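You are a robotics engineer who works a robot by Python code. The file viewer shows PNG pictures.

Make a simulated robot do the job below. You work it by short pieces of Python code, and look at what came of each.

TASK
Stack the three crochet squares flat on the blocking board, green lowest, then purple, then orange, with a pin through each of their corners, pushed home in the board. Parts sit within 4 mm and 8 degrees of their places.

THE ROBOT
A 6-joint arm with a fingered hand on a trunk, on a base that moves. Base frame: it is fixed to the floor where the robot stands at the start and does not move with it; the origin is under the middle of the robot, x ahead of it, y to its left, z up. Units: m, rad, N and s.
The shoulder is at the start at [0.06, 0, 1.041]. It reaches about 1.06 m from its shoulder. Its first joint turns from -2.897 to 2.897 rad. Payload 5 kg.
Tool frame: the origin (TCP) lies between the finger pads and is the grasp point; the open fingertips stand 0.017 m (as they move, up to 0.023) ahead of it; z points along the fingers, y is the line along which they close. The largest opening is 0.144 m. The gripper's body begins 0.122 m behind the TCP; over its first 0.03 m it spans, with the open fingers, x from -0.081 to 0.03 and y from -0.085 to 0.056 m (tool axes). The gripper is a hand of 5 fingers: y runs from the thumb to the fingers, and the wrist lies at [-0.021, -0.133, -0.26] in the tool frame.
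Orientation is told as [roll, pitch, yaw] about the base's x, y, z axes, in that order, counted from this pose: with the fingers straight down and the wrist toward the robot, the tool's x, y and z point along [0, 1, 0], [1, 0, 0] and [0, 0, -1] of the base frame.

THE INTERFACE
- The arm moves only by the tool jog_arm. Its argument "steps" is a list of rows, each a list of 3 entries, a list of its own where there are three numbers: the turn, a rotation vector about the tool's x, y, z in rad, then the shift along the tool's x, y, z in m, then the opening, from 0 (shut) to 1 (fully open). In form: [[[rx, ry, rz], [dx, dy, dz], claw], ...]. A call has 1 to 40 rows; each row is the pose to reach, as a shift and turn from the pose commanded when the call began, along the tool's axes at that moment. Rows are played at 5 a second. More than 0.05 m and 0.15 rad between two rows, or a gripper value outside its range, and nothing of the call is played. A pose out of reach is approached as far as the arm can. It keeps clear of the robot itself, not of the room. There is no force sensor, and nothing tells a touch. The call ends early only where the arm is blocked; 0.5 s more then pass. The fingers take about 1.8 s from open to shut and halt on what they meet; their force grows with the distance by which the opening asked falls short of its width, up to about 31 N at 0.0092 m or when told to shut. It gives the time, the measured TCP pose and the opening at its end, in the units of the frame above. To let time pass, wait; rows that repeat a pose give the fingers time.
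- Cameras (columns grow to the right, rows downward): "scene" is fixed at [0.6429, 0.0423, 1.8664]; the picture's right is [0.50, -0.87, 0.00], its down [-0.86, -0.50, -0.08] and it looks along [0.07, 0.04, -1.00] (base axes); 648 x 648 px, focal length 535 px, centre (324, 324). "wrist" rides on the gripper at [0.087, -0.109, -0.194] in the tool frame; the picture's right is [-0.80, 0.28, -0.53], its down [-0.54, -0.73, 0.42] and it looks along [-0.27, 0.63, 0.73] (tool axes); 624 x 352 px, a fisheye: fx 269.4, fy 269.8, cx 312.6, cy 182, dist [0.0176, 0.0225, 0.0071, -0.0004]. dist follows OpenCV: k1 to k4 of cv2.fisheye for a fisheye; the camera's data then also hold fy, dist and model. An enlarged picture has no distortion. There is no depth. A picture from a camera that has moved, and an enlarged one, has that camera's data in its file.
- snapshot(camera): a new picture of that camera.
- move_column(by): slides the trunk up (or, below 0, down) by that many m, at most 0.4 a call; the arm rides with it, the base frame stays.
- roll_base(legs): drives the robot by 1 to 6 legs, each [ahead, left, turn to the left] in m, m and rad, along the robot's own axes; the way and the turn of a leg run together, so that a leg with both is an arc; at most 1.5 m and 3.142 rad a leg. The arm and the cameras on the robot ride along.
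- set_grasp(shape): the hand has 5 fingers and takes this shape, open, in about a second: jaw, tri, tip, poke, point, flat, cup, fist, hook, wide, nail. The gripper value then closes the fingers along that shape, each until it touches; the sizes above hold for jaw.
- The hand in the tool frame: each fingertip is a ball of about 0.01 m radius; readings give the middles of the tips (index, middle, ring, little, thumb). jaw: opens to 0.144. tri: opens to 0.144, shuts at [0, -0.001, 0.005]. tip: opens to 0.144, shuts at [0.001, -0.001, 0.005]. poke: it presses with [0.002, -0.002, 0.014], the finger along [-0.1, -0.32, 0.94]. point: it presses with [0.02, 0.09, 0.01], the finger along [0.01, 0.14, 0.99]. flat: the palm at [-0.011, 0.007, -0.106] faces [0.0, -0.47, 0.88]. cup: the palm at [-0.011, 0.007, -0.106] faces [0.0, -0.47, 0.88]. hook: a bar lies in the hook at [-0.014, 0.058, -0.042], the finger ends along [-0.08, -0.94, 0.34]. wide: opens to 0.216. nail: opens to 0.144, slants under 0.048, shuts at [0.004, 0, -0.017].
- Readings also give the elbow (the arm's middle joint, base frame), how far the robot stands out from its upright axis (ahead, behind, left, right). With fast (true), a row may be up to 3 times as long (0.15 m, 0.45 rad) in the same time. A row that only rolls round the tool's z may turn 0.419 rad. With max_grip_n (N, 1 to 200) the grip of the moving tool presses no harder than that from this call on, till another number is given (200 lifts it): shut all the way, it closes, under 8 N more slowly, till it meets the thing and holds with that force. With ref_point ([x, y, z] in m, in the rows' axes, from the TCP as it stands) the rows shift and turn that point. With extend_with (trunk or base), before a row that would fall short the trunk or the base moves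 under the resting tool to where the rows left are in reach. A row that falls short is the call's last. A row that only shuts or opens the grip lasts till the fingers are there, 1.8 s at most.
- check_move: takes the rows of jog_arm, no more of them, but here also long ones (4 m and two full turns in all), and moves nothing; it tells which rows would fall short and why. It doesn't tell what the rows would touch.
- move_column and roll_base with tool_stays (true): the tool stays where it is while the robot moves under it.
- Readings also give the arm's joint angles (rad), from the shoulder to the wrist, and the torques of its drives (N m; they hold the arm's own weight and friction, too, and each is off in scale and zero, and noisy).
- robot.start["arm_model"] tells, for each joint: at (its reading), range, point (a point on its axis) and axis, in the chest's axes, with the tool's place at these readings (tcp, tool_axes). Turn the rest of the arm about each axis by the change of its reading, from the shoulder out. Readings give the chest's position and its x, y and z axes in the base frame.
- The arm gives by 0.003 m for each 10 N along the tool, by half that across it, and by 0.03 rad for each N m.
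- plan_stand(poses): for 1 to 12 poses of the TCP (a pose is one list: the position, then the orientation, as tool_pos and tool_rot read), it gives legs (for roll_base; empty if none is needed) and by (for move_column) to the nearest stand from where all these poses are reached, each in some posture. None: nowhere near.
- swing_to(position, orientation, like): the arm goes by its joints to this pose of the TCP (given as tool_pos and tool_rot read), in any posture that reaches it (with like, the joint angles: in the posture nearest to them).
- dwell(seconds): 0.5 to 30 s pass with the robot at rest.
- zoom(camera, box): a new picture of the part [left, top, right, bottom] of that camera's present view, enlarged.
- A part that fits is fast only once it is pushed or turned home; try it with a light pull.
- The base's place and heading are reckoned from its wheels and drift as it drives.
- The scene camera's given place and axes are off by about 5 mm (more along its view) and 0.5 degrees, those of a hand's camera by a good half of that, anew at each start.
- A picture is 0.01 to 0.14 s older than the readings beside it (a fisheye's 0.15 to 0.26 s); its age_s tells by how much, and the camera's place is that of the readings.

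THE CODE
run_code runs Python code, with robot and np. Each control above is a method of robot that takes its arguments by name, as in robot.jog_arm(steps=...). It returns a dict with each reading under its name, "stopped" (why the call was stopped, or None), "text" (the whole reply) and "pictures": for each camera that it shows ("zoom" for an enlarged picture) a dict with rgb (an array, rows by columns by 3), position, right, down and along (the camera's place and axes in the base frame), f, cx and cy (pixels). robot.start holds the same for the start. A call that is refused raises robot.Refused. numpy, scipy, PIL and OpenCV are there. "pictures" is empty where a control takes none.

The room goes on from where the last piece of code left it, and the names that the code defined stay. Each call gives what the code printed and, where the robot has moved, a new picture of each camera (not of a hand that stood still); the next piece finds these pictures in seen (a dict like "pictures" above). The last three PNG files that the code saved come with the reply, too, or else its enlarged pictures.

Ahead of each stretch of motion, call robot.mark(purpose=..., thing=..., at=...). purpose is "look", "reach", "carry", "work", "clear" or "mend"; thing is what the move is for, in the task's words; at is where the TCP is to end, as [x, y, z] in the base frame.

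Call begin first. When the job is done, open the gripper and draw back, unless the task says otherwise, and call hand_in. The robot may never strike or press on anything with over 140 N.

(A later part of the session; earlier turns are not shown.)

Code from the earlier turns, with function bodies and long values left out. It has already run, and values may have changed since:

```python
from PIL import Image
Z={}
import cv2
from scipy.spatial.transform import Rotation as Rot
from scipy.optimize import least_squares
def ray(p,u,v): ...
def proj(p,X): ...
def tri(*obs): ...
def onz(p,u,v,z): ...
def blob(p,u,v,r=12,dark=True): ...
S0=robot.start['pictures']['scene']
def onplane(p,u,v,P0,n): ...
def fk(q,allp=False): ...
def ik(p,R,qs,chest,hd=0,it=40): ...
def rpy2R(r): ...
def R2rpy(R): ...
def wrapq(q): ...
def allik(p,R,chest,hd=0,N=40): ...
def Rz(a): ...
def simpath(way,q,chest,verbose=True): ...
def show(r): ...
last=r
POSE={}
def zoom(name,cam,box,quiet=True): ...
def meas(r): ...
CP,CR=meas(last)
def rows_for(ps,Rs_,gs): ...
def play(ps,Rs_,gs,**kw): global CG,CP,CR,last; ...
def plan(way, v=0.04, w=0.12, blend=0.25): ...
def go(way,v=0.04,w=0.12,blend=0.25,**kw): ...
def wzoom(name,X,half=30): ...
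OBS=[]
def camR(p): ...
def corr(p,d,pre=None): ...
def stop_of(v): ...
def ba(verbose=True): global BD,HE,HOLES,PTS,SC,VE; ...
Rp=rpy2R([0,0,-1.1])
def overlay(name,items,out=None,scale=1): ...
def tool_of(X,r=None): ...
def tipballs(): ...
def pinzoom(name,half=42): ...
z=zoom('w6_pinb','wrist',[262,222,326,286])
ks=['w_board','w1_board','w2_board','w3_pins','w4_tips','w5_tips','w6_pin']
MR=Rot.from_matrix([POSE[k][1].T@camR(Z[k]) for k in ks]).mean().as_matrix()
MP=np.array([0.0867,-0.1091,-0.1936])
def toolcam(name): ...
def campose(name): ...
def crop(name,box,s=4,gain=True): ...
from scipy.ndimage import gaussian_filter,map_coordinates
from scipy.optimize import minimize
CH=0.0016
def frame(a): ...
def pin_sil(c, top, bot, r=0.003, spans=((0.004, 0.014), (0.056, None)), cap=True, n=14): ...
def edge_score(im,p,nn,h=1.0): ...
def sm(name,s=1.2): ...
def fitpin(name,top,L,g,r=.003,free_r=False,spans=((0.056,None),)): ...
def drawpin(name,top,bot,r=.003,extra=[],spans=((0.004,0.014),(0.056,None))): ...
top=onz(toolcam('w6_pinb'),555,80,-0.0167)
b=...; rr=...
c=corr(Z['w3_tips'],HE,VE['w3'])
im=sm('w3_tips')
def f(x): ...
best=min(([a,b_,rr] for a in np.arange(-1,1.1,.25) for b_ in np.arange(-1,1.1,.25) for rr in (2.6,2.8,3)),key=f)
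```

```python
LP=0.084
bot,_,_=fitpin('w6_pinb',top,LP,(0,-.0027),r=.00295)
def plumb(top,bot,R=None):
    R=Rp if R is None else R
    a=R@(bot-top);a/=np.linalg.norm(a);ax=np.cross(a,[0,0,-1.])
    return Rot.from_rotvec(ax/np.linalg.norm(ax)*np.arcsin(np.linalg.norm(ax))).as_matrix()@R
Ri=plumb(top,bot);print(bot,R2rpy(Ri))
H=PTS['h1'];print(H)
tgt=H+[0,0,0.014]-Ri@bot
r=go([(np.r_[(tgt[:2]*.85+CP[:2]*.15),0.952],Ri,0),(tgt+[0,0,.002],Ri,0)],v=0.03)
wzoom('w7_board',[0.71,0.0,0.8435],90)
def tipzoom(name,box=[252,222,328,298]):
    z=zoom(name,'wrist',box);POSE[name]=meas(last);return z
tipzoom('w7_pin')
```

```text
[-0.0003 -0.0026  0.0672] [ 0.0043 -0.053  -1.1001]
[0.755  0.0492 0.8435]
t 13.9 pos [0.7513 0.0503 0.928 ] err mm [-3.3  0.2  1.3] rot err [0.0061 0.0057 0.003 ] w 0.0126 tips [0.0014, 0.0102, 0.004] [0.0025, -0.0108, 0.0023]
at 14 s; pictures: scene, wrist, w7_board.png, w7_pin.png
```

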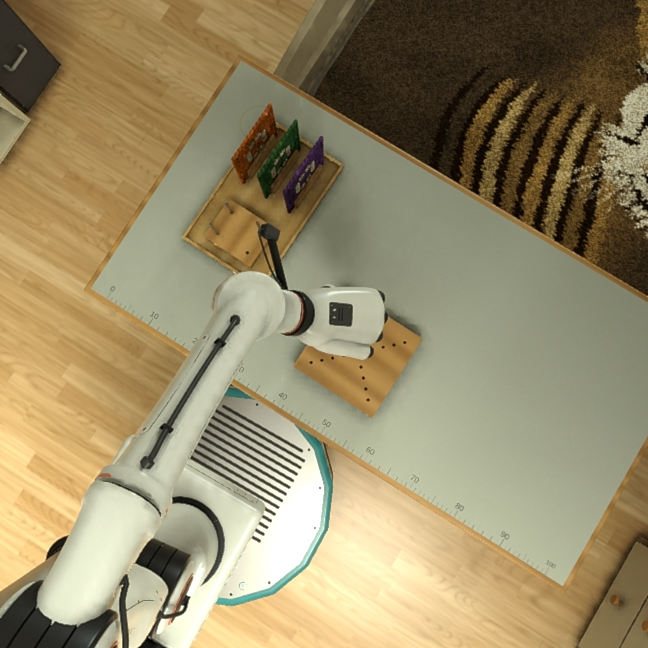

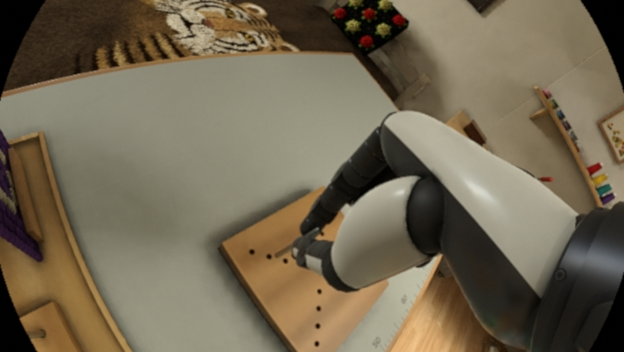

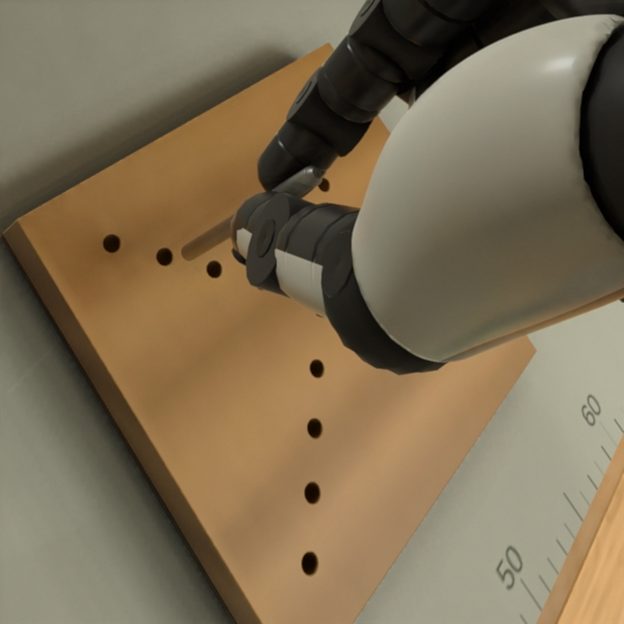

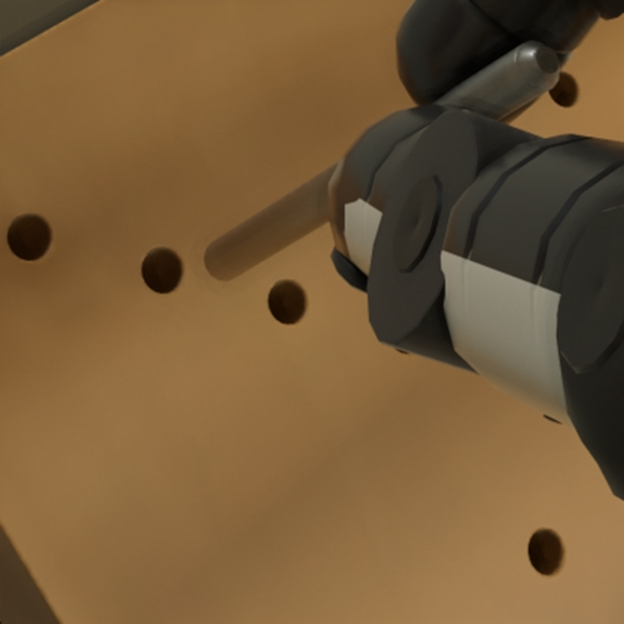

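```python
def ring(X,r,n=32,R=np.eye(3)):
    t=np.linspace(0,2*np.pi,n,endpoint=False);return X+r*np.stack([np.cos(t),np.sin(t),0*t],1)@R.T
def fithole(name,c,X,r=.0034,search=2.5,mask=None,free_r=True):
    im=sm(name,1.0)
    def f(x):
        Y=X+np.r_[x[:2]*1e-3,0];rr=x[2]*1e-3 if free_r else r
        p=proj(c,ring(Y,rr));q=proj(c,ring(Y,rr+1e-4))-p;s=edge_score(im,p,q/np.linalg.norm(q,axis=1)[:,None])
        return -(s if mask is None else s[mask]).mean()
    g=np.arange(-search,search+.01,.25)
    best=min(([a,b,r*1e3] for a in g for b in g),key=lambda x:f(np.array(x)))
    s=minimize(f,best,method='Nelder-Mead',options=dict(initial_simplex=np.array(best)+np.r_[np.zeros((1,3)),np.eye(3)*.15],xatol=.005,fatol=1e-4))
    return X+np.r_[s.x[:2]*1e-3,0],s.x[2],-s.fun
def addholes(name,ids):
    c=corr(Z[name],HE)
    for i in ids:
        X,rr,sc=fithole(name,c,PTS[f'h{i}']);uv=proj(c,X)[0]
        print(name,i,((X-PTS[f'h{i}'])*1e3).round(2),round(rr,2),round(sc,1))
        if sc>5:OBS.append((name,f'h{i}',uv[0],uv[1],.3))
addholes('w7_board',[0,1,2,12,13,14,15]);addholes('w7_pin',[0,1,2,15])
ba()
top=onz(toolcam('w7_pin'),546.5,60,-0.0167);bot,rr,_=fitpin('w7_pin',top,LP,bot[:2],free_r=True);print('\npin',top,bot,rr)
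zoom('s7_hole','scene',[236,241,260,265]);print(Z['s7_hole']['f'])
Image.fromarray(crop('s7_hole',[200,200,440,440],3)).save('c.png')
```

```text
w7_board 0 [-0.29 -0.63  0.  ] 3.26 8.3
w7_board 1 [-0.2  -0.58  0.  ] 3.26 9.0
w7_board 2 [-0.1  -0.54  0.  ] 3.21 9.8
w7_board 12 [ 0.55 -0.6   0.  ] 3.32 10.4
w7_board 13 [ 0.42 -0.59  0.  ] 3.33 10.0
w7_board 14 [ 0.33 -0.56  0.  ] 3.3 9.9
w7_board 15 [ 0.23 -0.51  0.  ] 3.26 10.4
w7_pin 0 [-0.19 -0.61  0.  ] 3.33 6.8
w7_pin 1 [-0.07 -0.54  0.  ] 3.33 7.4
w7_pin 2 [ 0.02 -0.51  0.  ] 3.32 8.1
w7_pin 15 [ 0.38 -0.43  0.  ] 3.33 8.3
HE [-0.0012  0.0022 -0.0021  0.0023  0.0012  0.    ] sd [0.0019 0.0017 0.0023 0.0019 0.0018 0.0023]
SC [ 0.0051  0.0025 -0.0028  0.0041 -0.0058  0.0078]
BD [ 0.701   0.0022  0.843  -0.0607] [0.0008 0.001  0.0031 0.0029]
w [ 0.0029  0.0034  0.0003  0.0002 -0.0013  0.0019]
w1 [-0.0003  0.0001  0.0003  0.001   0.0007  0.0006]
w2 [ 0.0003 -0.0006 -0.0015 -0.0012 -0.0004 -0.0002]
w3 [-0.0002  0.0002 -0.0002  0.0008  0.0004  0.0003]
w7 [ 0.0001  0.0003  0.0006  0.0001  0.0006 -0.0007]
Ab [0.8185 0.3511 0.8448]
At [0.8191 0.3512 0.9091]
Bb [0.7685 0.3545 0.8448]
Bt [0.7687 0.354  0.9094]
Cb [0.8141 0.2811 0.8446]
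Ct [0.8145 0.2811 0.9089]
Db [0.7643 0.2846 0.8443]
Dt [0.7643 0.2844 0.9092]
board 0.25; pins 0.34; w1_board 0.22; w1_pins 0.4; w2_board 0.19; w2_pins 0.38; w3_pins 0.28; w7_board 0.57; w7_pin 0.53; w_board 0.48; w_pins 0.41; 
pin [ 0.0006  0.0006 -0.0167] [-0.0007 -0.0039  0.0672] 2.929069926855621
8552.9
at 14 s; pictures: s7_hole.png, c.png
```

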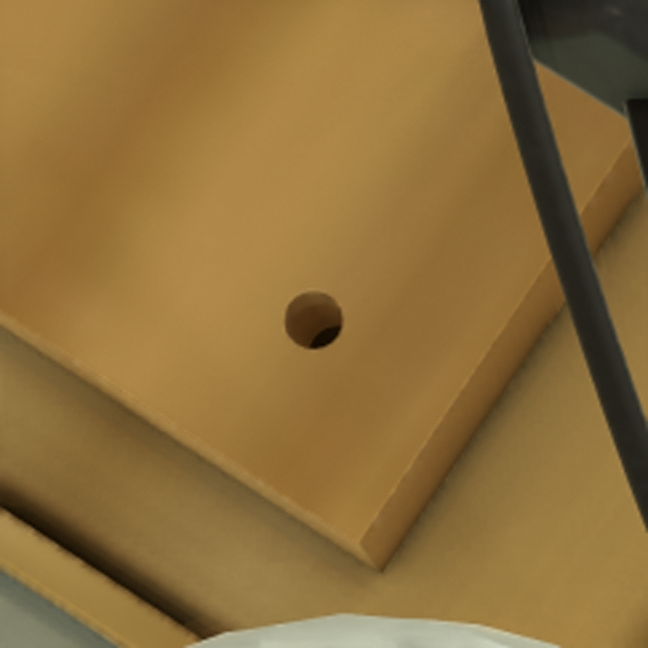

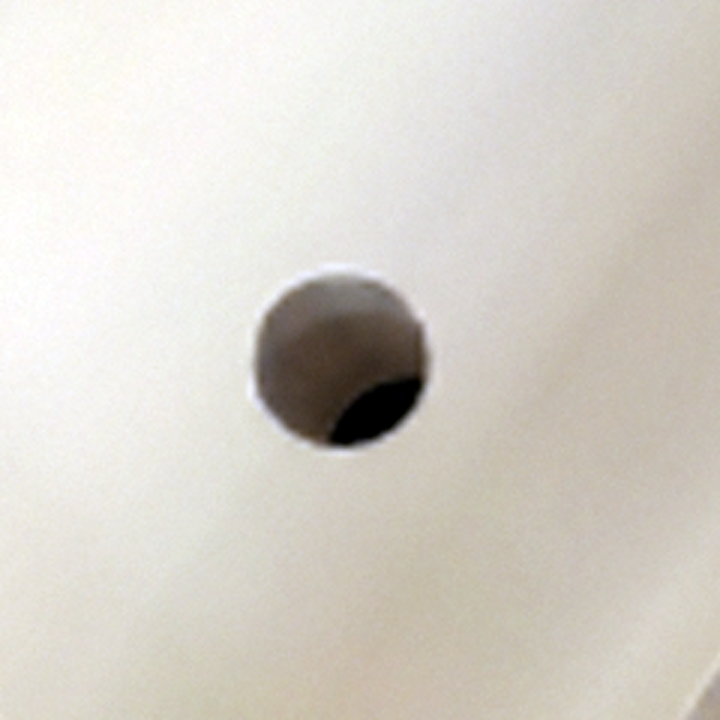

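```python
c=corr(Z['s7_hole'],SC)
Xm,rr,_=fithole('s7_hole',c,onz(c,313.7,320,0.8445),r=.0035);print(Xm,rr)
for d in (.016,.018,.02,.022):
    print(d,[round(float(np.linalg.norm(onz(c,200+u/3,200+v/3,0.8445-d)[:2]-Xm[:2])*1e3),2) for u,v in [(333,432),(352,407),(385,385),(413,378)]])
a=onz(c,360,543,0.8445)
for d in (.016,.018,.02,.022):print('corner',d,proj(c,a-[0,0,d]))
for k,uv in [('w6_pinb',(555,80)),('w7_pin',(546.5,60))]:
    t=onz(toolcam(k),*uv,-0.0167);print(k,t,fitpin(k,t,.085,bot[:2],free_r=True))
def hole_in_tool(name,i,dz=0):
    c=corr(Z[name],HE);X,rr,sc=fithole(name,c,PTS[f'h{i}']+[0,0,dz]);p,R=campose(name);return X,R.T@(X-p),rr,sc
print(hole_in_tool('w7_pin',1))
```

```text
[0.7642 0.2845 0.8445] 3.5365684720173167
0.016 [2.77, 2.53, 2.61, 2.89]
0.018 [3.18, 3.05, 3.11, 3.28]
0.02 [3.63, 3.57, 3.63, 3.72]
0.022 [4.09, 4.1, 4.15, 4.17]
corner 0.016 [[378.6671 568.0014]]
corner 0.018 [[380.9609 571.0735]]
corner 0.02 [[383.2461 574.1341]]
corner 0.022 [[385.5227 577.1832]]
w6_pinb [-0.0003  0.0011 -0.0167] (array([-0.001 , -0.0031,  0.0682]), np.float64(2.9486751851469615), np.float64(-4.485925372690358))
w7_pin [ 0.0006  0.0006 -0.0167] (array([-0.0011, -0.0034,  0.0682]), np.float64(2.952125824874438), np.float64(-4.8479848011878985))
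(array([0.7542, 0.049 , 0.843 ]), array([ 0.0012, -0.0019,  0.0843]), np.float64(3.3381307768910835), np.float64(7.409704229927713))
at 14 s; pictures: none, as the robot has not moved
```

```python
LP=0.0847
def state(name,i,topuv,ztop,g):
    global top,bot
    top=onz(toolcam(name),*topuv,ztop);bot,rr,_=fitpin(name,top,LP,g,free_r=True)
    X,ht,hr,sc=hole_in_tool(name,i);p,R=campose(name)
    tip=p+R@bot;ax=R@(bot-top)/LP
    print('top',top,'bot',bot,'r',round(rr,3),'hole',X,round(hr,2),round(sc,1),'tip-hole mm',((tip-X)*1e3).round(2),'axis',ax)
    return X,tip,ax,p,R
def move_tip(tip,ax,goal,n=3,fix=True,R=None):
    # relative move: turn about the tip so the pin is plumb, shift the tip to goal
    w=np.cross(ax,[0,0,-1.]) if fix else np.zeros(3)
    tipc=CP+CR@bot;ps=[];Rs_=[]
    for t in np.sin(np.linspace(0,np.pi/2,n+1)[1:]):
        Rn=Rot.from_rotvec(w*t).as_matrix()@CR;ps.append(tipc+(goal-tip)*t-Rn@bot);Rs_.append(Rn)
    return play(ps,Rs_,[0]*n)
X,tip,ax,p,R=state('w7_pin',1,(546.5,60),-0.0163,bot[:2])
r=move_tip(tip,ax,X+[0,0,0.004],4)
tipzoom('w8_pin');print(campose('w8_pin')[0]-p)
```

```text
top [ 0.0004  0.0009 -0.0163] bot [-0.0011 -0.0034  0.0683] r 2.949 hole [0.7542 0.049  0.843 ] 3.34 7.4 tip-hole mm [-3.12  0.85 15.97] axis [-0.0142 -0.001  -0.9999]
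t 15.2 pos [0.7563 0.0482 0.9145] err mm [-0.5 -0.9 -0.3] rot err [0.0012 0.0011 0.0018] w 0.0125 tips [0.0014, 0.0102, 0.004] [0.0005, -0.0102, 0.0022]
[ 0.0028 -0.0002 -0.0125]
at 15 s; pictures: scene, wrist, w8_pin.png
```

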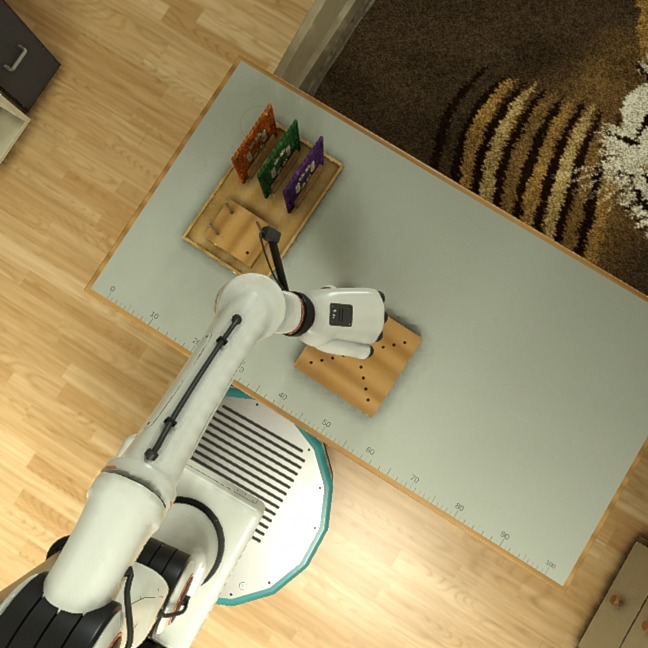

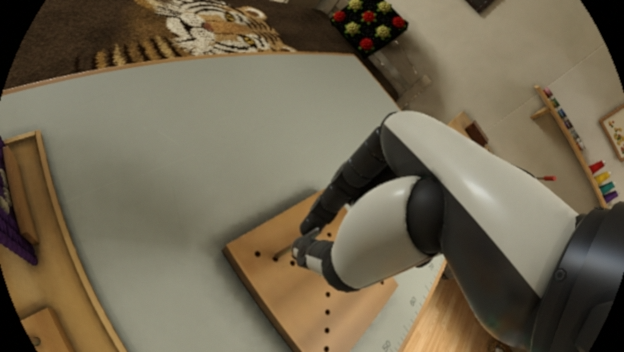

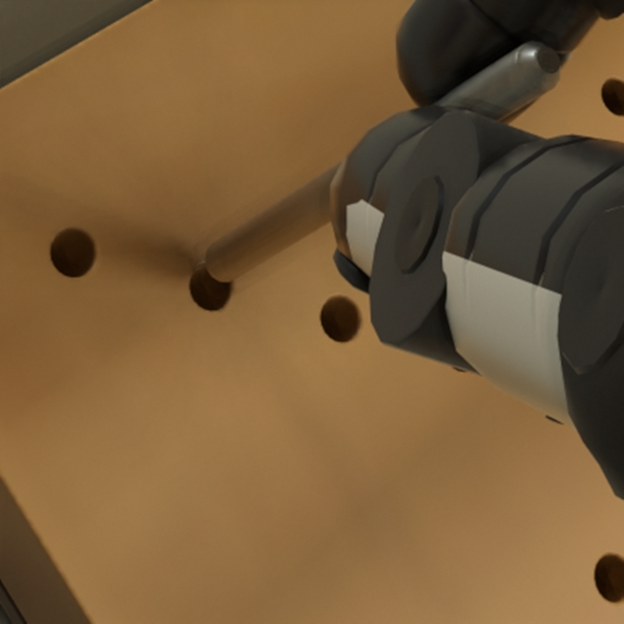

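```python
def hole_nb(name,i):
    c=corr(Z[name],HE);d=[]
    for j in (i-1,i+1):
        X,rr,sc=fithole(name,c,PTS[f'h{j}']);d.append(X-PTS[f'h{j}'])
        print('  nb',j,(d[-1]*1e3).round(2),round(rr,2),round(sc,1))
    return PTS[f'h{i}']+np.mean(d,0)
def state(name,i,topuv,ztop,g,nb=True):
    global top,bot
    top=onz(toolcam(name),*topuv,ztop);bot,rr,_=fitpin(name,top,LP,g,free_r=True)
    X=hole_nb(name,i) if nb else hole_in_tool(name,i)[0]
    p,R=campose(name)
    tip=p+R@bot;ax=R@(bot-top)/LP
    print('top',top,'bot',bot,'r',round(rr,3),'hole',X,'tip-hole mm',((tip-X)*1e3).round(2),'axis',ax,'campose',p)
    return X,tip,ax,p,R
X,tip,ax,p,R=state('w8_pin',1,(546.5,60),-0.0163,bot[:2])
tipzoom('w8_pinb')
X,tip,ax,p,R=state('w8_pinb',1,(546.5,60),-0.0163,bot[:2])
drawpin('w8_pinb',top,bot,.00295,[(ring(X,.0033)-p)@R])
```

```text
nb 0 [-0.96  1.6   0.  ] 3.35 6.8
  nb 2 [-1.09  1.52  0.  ] 3.36 8.1
top [ 0.0004  0.0009 -0.0163] bot [-0.0013 -0.0036  0.0683] r 2.889 hole [0.7529 0.0506 0.843 ] tip-hole mm [ 1.9  -1.07  3.49] axis [ 0.0006 -0.004  -1.    ] campose [0.7547 0.0498 0.9149]
  nb 0 [-0.96  1.61  0.  ] 3.35 6.8
  nb 2 [-1.09  1.52  0.  ] 3.36 8.2
top [ 0.0004  0.0009 -0.0163] bot [-0.0013 -0.0036  0.0683] r 2.89 hole [0.7529 0.0506 0.843 ] tip-hole mm [ 1.9  -1.07  3.49] axis [ 0.0006 -0.0041 -1.    ] campose [0.7547 0.0498 0.9149]
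at 15 s; pictures: w8_pinb.png, w8_pinb_o.png
```

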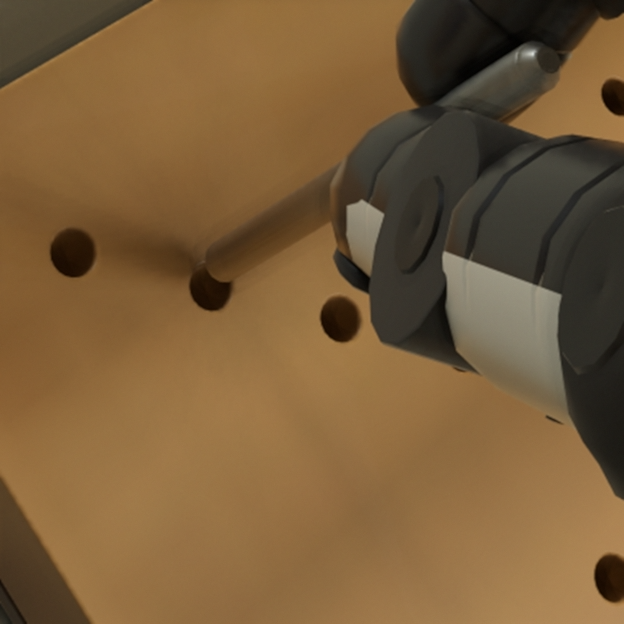

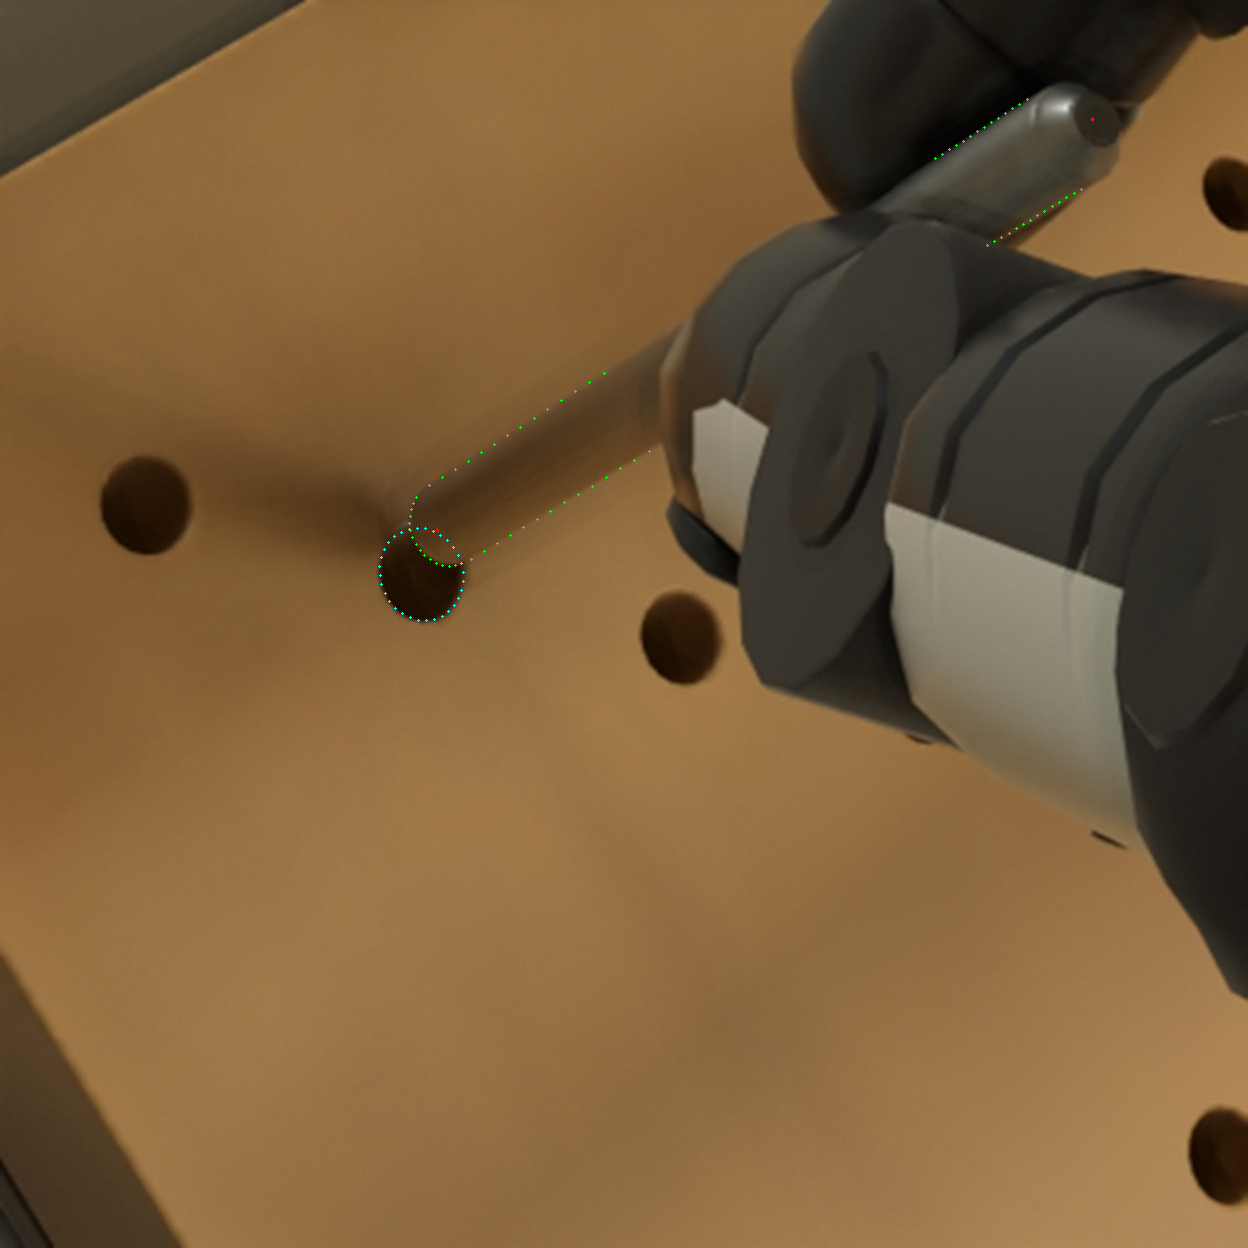

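```python
def locate(names,ids=range(16),verbose=True,thr=5.5):
    ob=[]
    for name in names:
        c=corr(Z[name],HE)
        for i in ids:
            uv=proj(c,PTS[f'h{i}'])[0]
            if not(25<uv[0]<599 and 25<uv[1]<599):continue
            if Z[name]['rgb'][int(uv[1])-12:int(uv[1])+13,int(uv[0])-12:int(uv[0])+13,0].min()>90:continue
            X,rr,sc=fithole(name,c,PTS[f'h{i}'],search=3)
            if sc>thr and abs(rr-3.3)<.15:ob.append((name,i,proj(c,X)[0]))
    p0,R0=campose(names[0]);p1,R1=POSE[names[0]];p0=(p0+p1)/2;R0=Rot.from_matrix([R0,R1]).mean().as_matrix()
    tc={n:toolcam(n) for n in names}
    def f(x):
        p=p0+x[:3];R=Rot.from_rotvec(x[3:]).as_matrix()@R0
        return np.r_[np.concatenate([(proj(tc[n],R.T@(PTS[f'h{i}']-p))[0]-uv)/.25 for n,i,uv in ob]),x[:3]/.0012,x[3:]/.002]
    s=least_squares(f,np.zeros(6),x_scale=1e-3,loss='soft_l1',f_scale=2)
    if verbose:print('holes',[(i) for n,i,uv in ob],'dx',s.x,'rms',round(float(np.sqrt(np.mean(f(s.x)[:-6]**2))),2))
    return p0+s.x[:3],Rot.from_rotvec(s.x[3:]).as_matrix()@R0
def state(stop,i,topuv,ztop,g,fit=True):
    global top,bot
    name=stop+'_pin'
    if fit:
        top=onz(toolcam(name),*topuv,ztop);bot,rr,_=fitpin(name,top,LP,g,free_r=True);print('r',round(rr,3),end=' ')
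    p,R=locate([name,stop+'_board']);X=PTS[f'h{i}']
    tip=p+R@bot;ax=R@(bot-top)/LP
    print('top',top,'bot',bot,'tip-hole mm',((tip-X)*1e3).round(2),'axis',ax,'pose',p)
    return X,tip,ax,p,R
wzoom('w8_board',[0.71,0.0,0.8435],90)
X,tip,ax,p,R=state('w7',1,(546.5,60),-0.0163,bot[:2])
X,tip,ax,p,R=state('w8',1,(546.5,60),-0.0163,bot[:2])
r=move_tip(tip,ax,X+[0,0,0.0015],2,fix=False)
wzoom('w9_board',[0.71,0.0,0.8435],90);tipzoom('w9_pin')
X,tip,ax,p,R=state('w9',1,(546.5,60),-0.0163,bot[:2])
drawpin('w9_pin',top,bot,.00295,[(ring(X,.0033)-p)@R])
```

```text
r 2.947 holes [0, 1, 2, 6, 15, 0, 1, 2, 12, 13, 14, 15] dx [ 0.0003 -0.      0.0002  0.0026  0.0005 -0.0003] rms 0.67
top [ 0.0004  0.0009 -0.0163] bot [-0.0011 -0.0034  0.0683] tip-hole mm [-3.04  1.13 16.51] axis [-0.0155  0.001  -0.9999] pose [0.7519 0.0501 0.9279]
r 2.887 holes [0, 1, 2, 0, 2, 6, 12, 13, 14, 15] dx [ 0.0001 -0.0013 -0.0006  0.0003 -0.0021  0.0017] rms 1.37
top [ 0.0004  0.0009 -0.0163] bot [-0.0013 -0.0036  0.0683] tip-hole mm [ 1.87 -1.58  2.64] axis [ 0.0024 -0.0044 -1.    ] pose [0.7556 0.0477 0.9141]
t 16.4 pos [0.7527 0.0506 0.9121] err mm [-2.2 -0.1 -1.5] rot err [0.0012 0.0011 0.0008] w 0.0125 tips [0.0014, 0.0102, 0.004] [0.0005, -0.0102, 0.0022]
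r 2.909 holes [0, 2, 0, 2, 12, 13, 14, 15] dx [ 0.0011 -0.0015  0.0004 -0.0019 -0.0018  0.0013] rms 0.88
top [ 0.0004  0.0009 -0.0163] bot [-0.0003 -0.0052  0.0682] tip-hole mm [0.04 2.08 1.17] axis [ 0.0037  0.0142 -0.9999] pose [0.7537 0.0497 0.9126]
at 16 s; pictures: scene, wrist, w9_board.png, w9_pin.png, w9_pin_o.png
```

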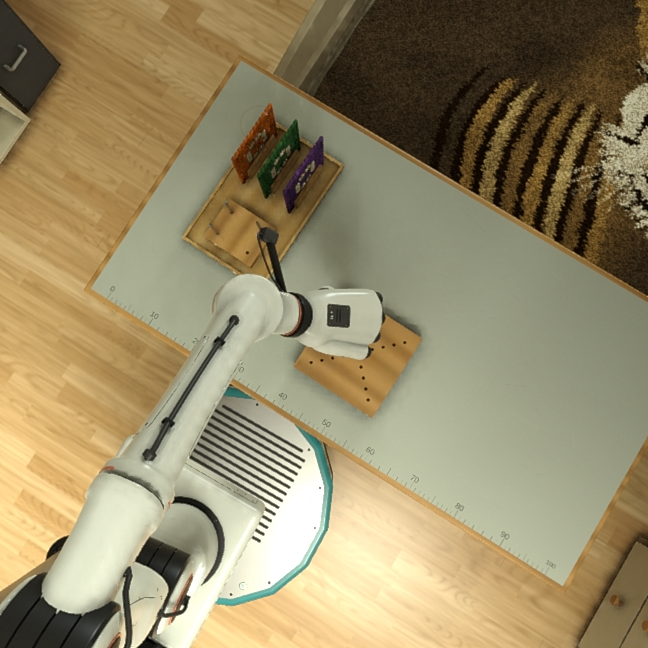

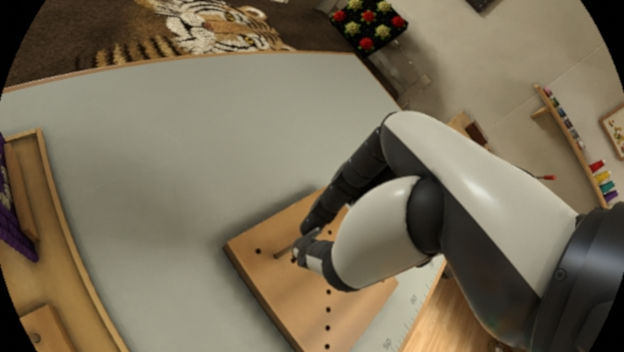

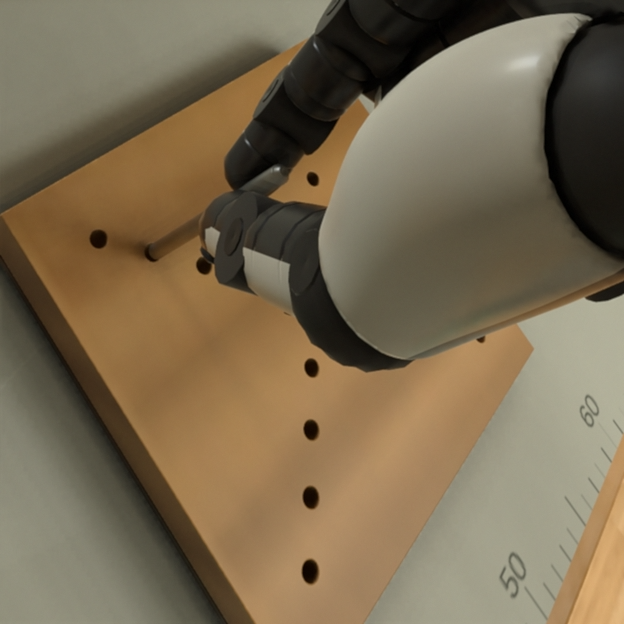

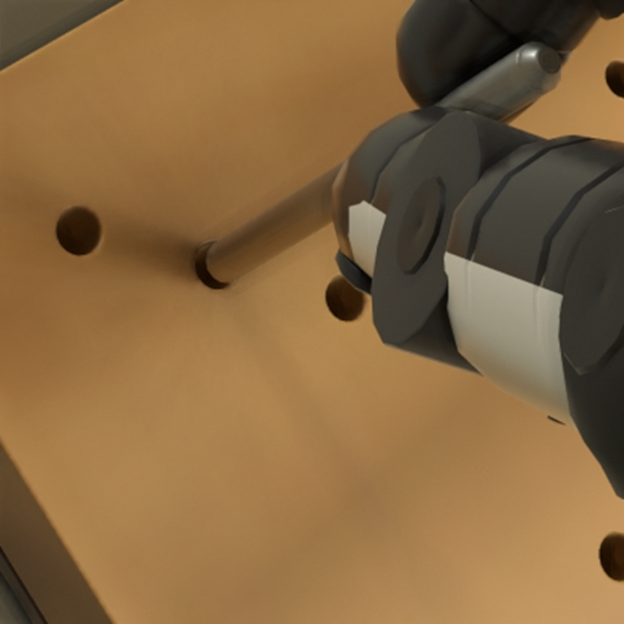

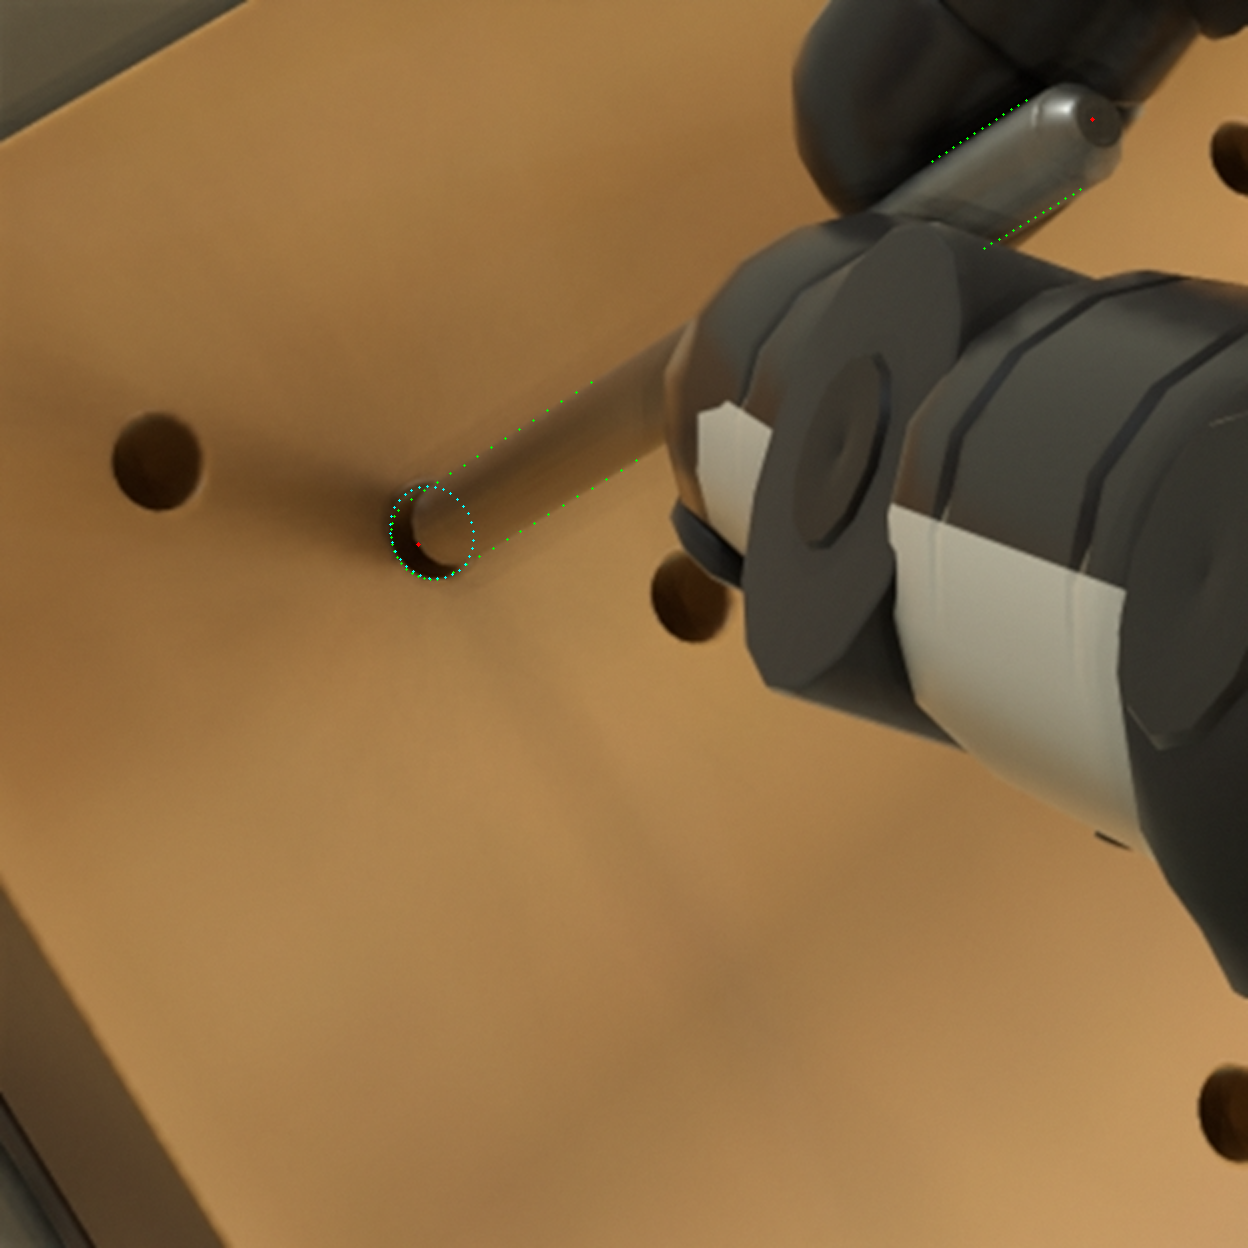

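```python
bot=np.array([-0.0012,-0.0035,0.0683])
robot.mark(purpose='work',thing='first pin',at=[0.754,0.050,0.894])
p0=CP.copy()
r=play([p0-[0,0,z] for z in (.002,.004,.006,.008)],[CR]*4,[0]*4)
wzoom('w10_board',[0.71,0.0,0.8435],90);tipzoom('w10_pin')
X,tip,ax,p,R=state('w10',1,None,None,None,fit=False)
drawpin('w10_pin',top,bot,.00295,[(ring(X,.0033)-p)@R])
```

```text
t 17.5 pos [0.754  0.0508 0.9051] err mm [-0.9  0.1 -0.5] rot err [0.0012 0.0011 0.0008] w 0.0125 tips [0.0014, 0.0102, 0.004] [0.0005, -0.0102, 0.0022]
holes [0, 0, 2, 7, 12, 13, 14, 15] dx [ 0.0003 -0.0014  0.0009 -0.0018  0.0024 -0.0013] rms 15.24
top [ 0.0004  0.0009 -0.0163] bot [-0.0012 -0.0035  0.0683] tip-hole mm [ 0.21 -0.19 -5.77] axis [-0.0013 -0.0082 -1.0003] pose [0.7542 0.0494 0.9057]
at 18 s; pictures: scene, wrist, w10_board.png, w10_pin.png, w10_pin_o.png
```

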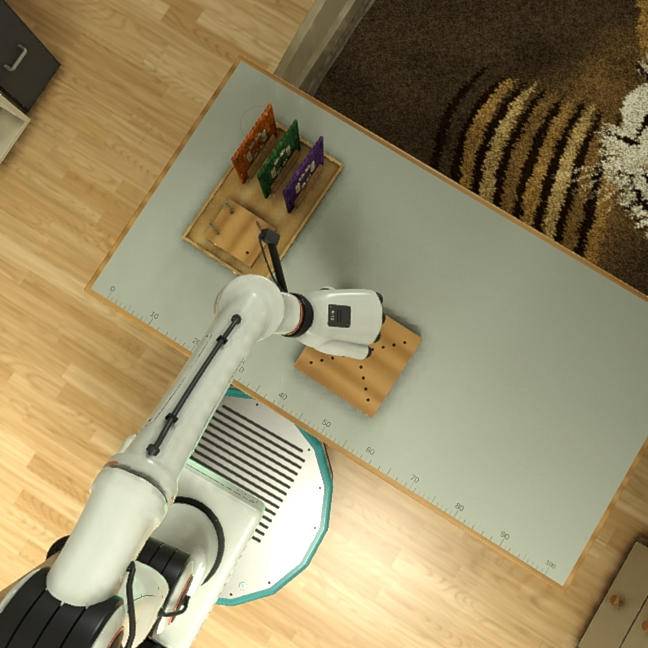

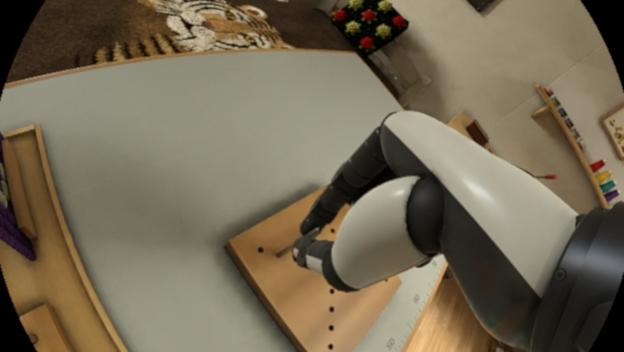

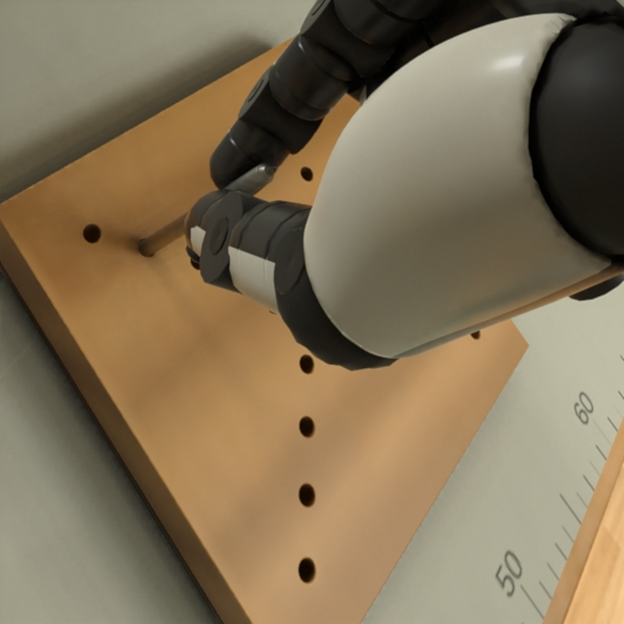

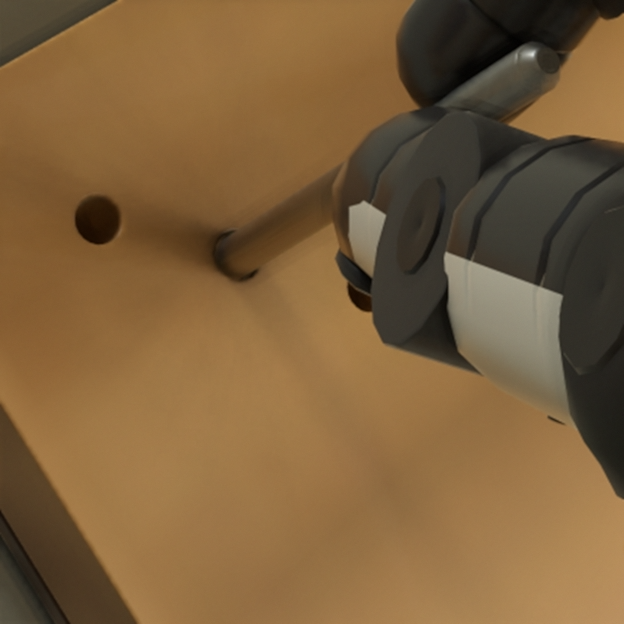

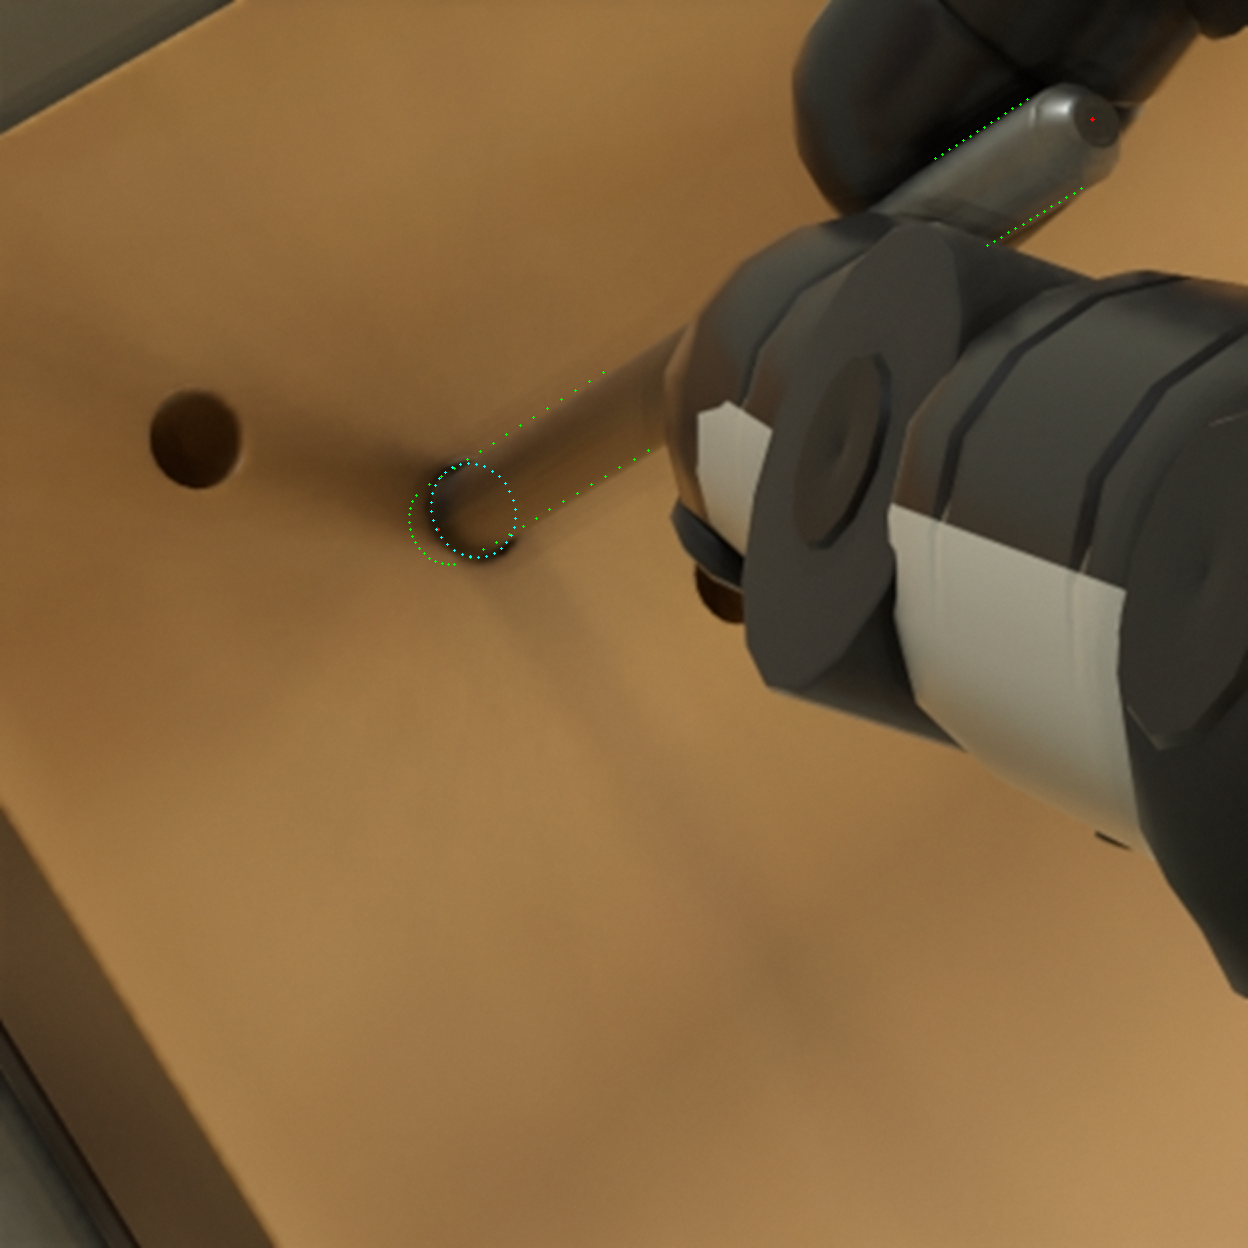

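```python
u,v=proj(corr(S0,SC),PTS['h4'])[0]
zoom('s10_hole','scene',[u-14,v-12,u+10,v+12])
c=corr(Z['s10_hole'],SC)
Xm,rr,_=fithole('s10_hole',c,PTS['h4'],r=.0033);print(Xm,rr)
uu,vv=proj(c,Xm)[0];b=[int(uu)-50,int(vv)-50,int(uu)+50,int(vv)+50]
a=Z['s10_hole']['rgb'][b[1]:b[3],b[0]:b[2]].astype(float);a=(np.clip(a/150,0,1)**.6*255).astype(np.uint8)
im=cv2.resize(a,None,fx=8,fy=8,interpolation=cv2.INTER_CUBIC)
for d,col in [(0,(0,255,0)),(.015,(255,0,0)),(.02,(0,255,255))]:
    for x,y in (proj(c,ring(Xm-[0,0,d],rr*1e-3))-b[:2])*8:cv2.circle(im,(int(x),int(y)),2,col,-1)
Image.fromarray(im).save('c.png')
c=corr(Z['w7_board'],HE,VE['w7'])
a=onz(c,19,222,0.843);print(a)
for d in (.015,.018,.02,.024):print(d,proj(c,a-[0,0,d]))
```

```text
[ 0.762  -0.0668  0.843 ] 3.3646729473428563
[0.795  0.0862 0.843 ]
0.015 [[  6.6009 234.0092]]
0.018 [[  4.2312 236.3044]]
0.02 [[  2.6707 237.8158]]
0.024 [[ -0.4046 240.7944]]
at 18 s; pictures: s10_hole.png, c.png
```

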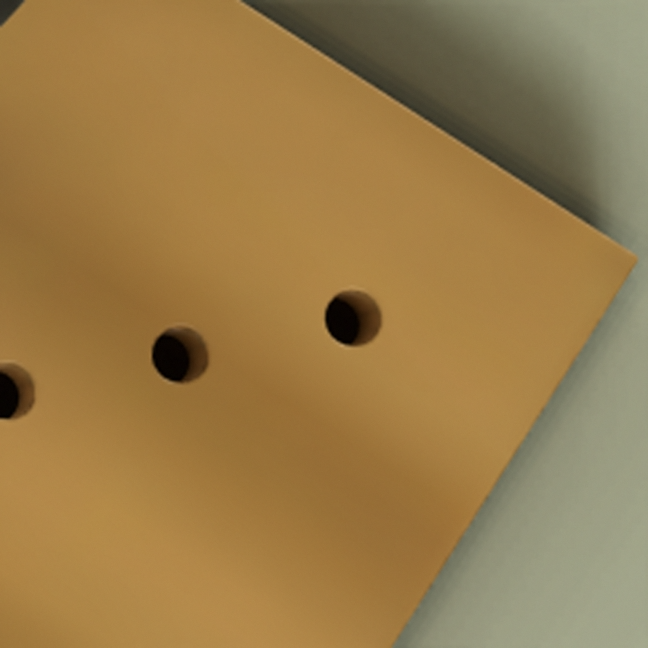

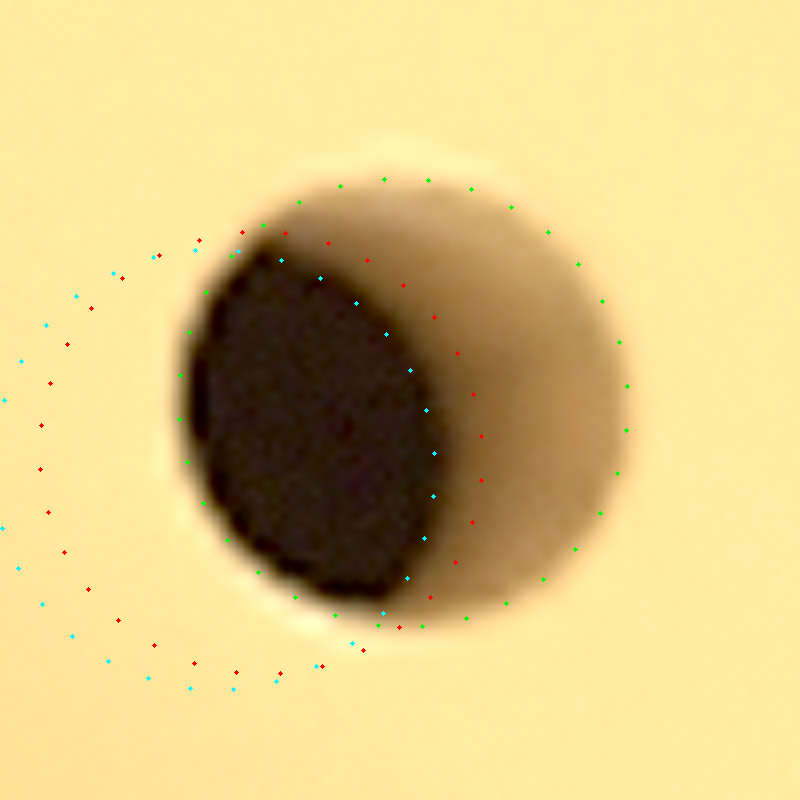

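```python
p0=CP.copy();tq0=last['joint torques']
r=play([p0-[0,0,z] for z in (.003,.006,.009,.012,.014,.016)],[CR]*6,[0]*6)
print(tq0,last['joint torques'])
wzoom('w11_board',[0.71,0.0,0.8435],90);tipzoom('w11_pin')
X,tip,ax,p,R=state('w11',1,None,None,None,fit=False)
drawpin('w11_pin',top,bot,.00295,[(ring(X,.0033)-p)@R])
```

```text
t 19.0 pos [0.7542 0.0511 0.8935] err mm [-0.7  0.4  3.9] rot err [ 0.0022 -0.0029  0.0011] w 0.0125 tips [0.0014, 0.0102, 0.004] [0.0005, -0.0102, 0.0022]
[0.17, -28.68, 0.42, -14.05, -1.29, -0.03, 0.03] [0.4, -22.6, 0.61, -10.62, -0.72, 0.08, -0.03]
holes [0, 0, 12, 13, 14] dx [-0.0003 -0.002  -0.0007  0.0001  0.0007  0.0025] rms 0.37
top [ 0.0004  0.0009 -0.0163] bot [-0.0012 -0.0035  0.0683] tip-hole mm [  0.48  -0.43 -19.84] axis [ 0.0048 -0.0042 -1.0003] pose [0.754  0.0489 0.8916]
at 19 s; pictures: scene, wrist, w11_board.png, w11_pin.png, w11_pin_o.png
```

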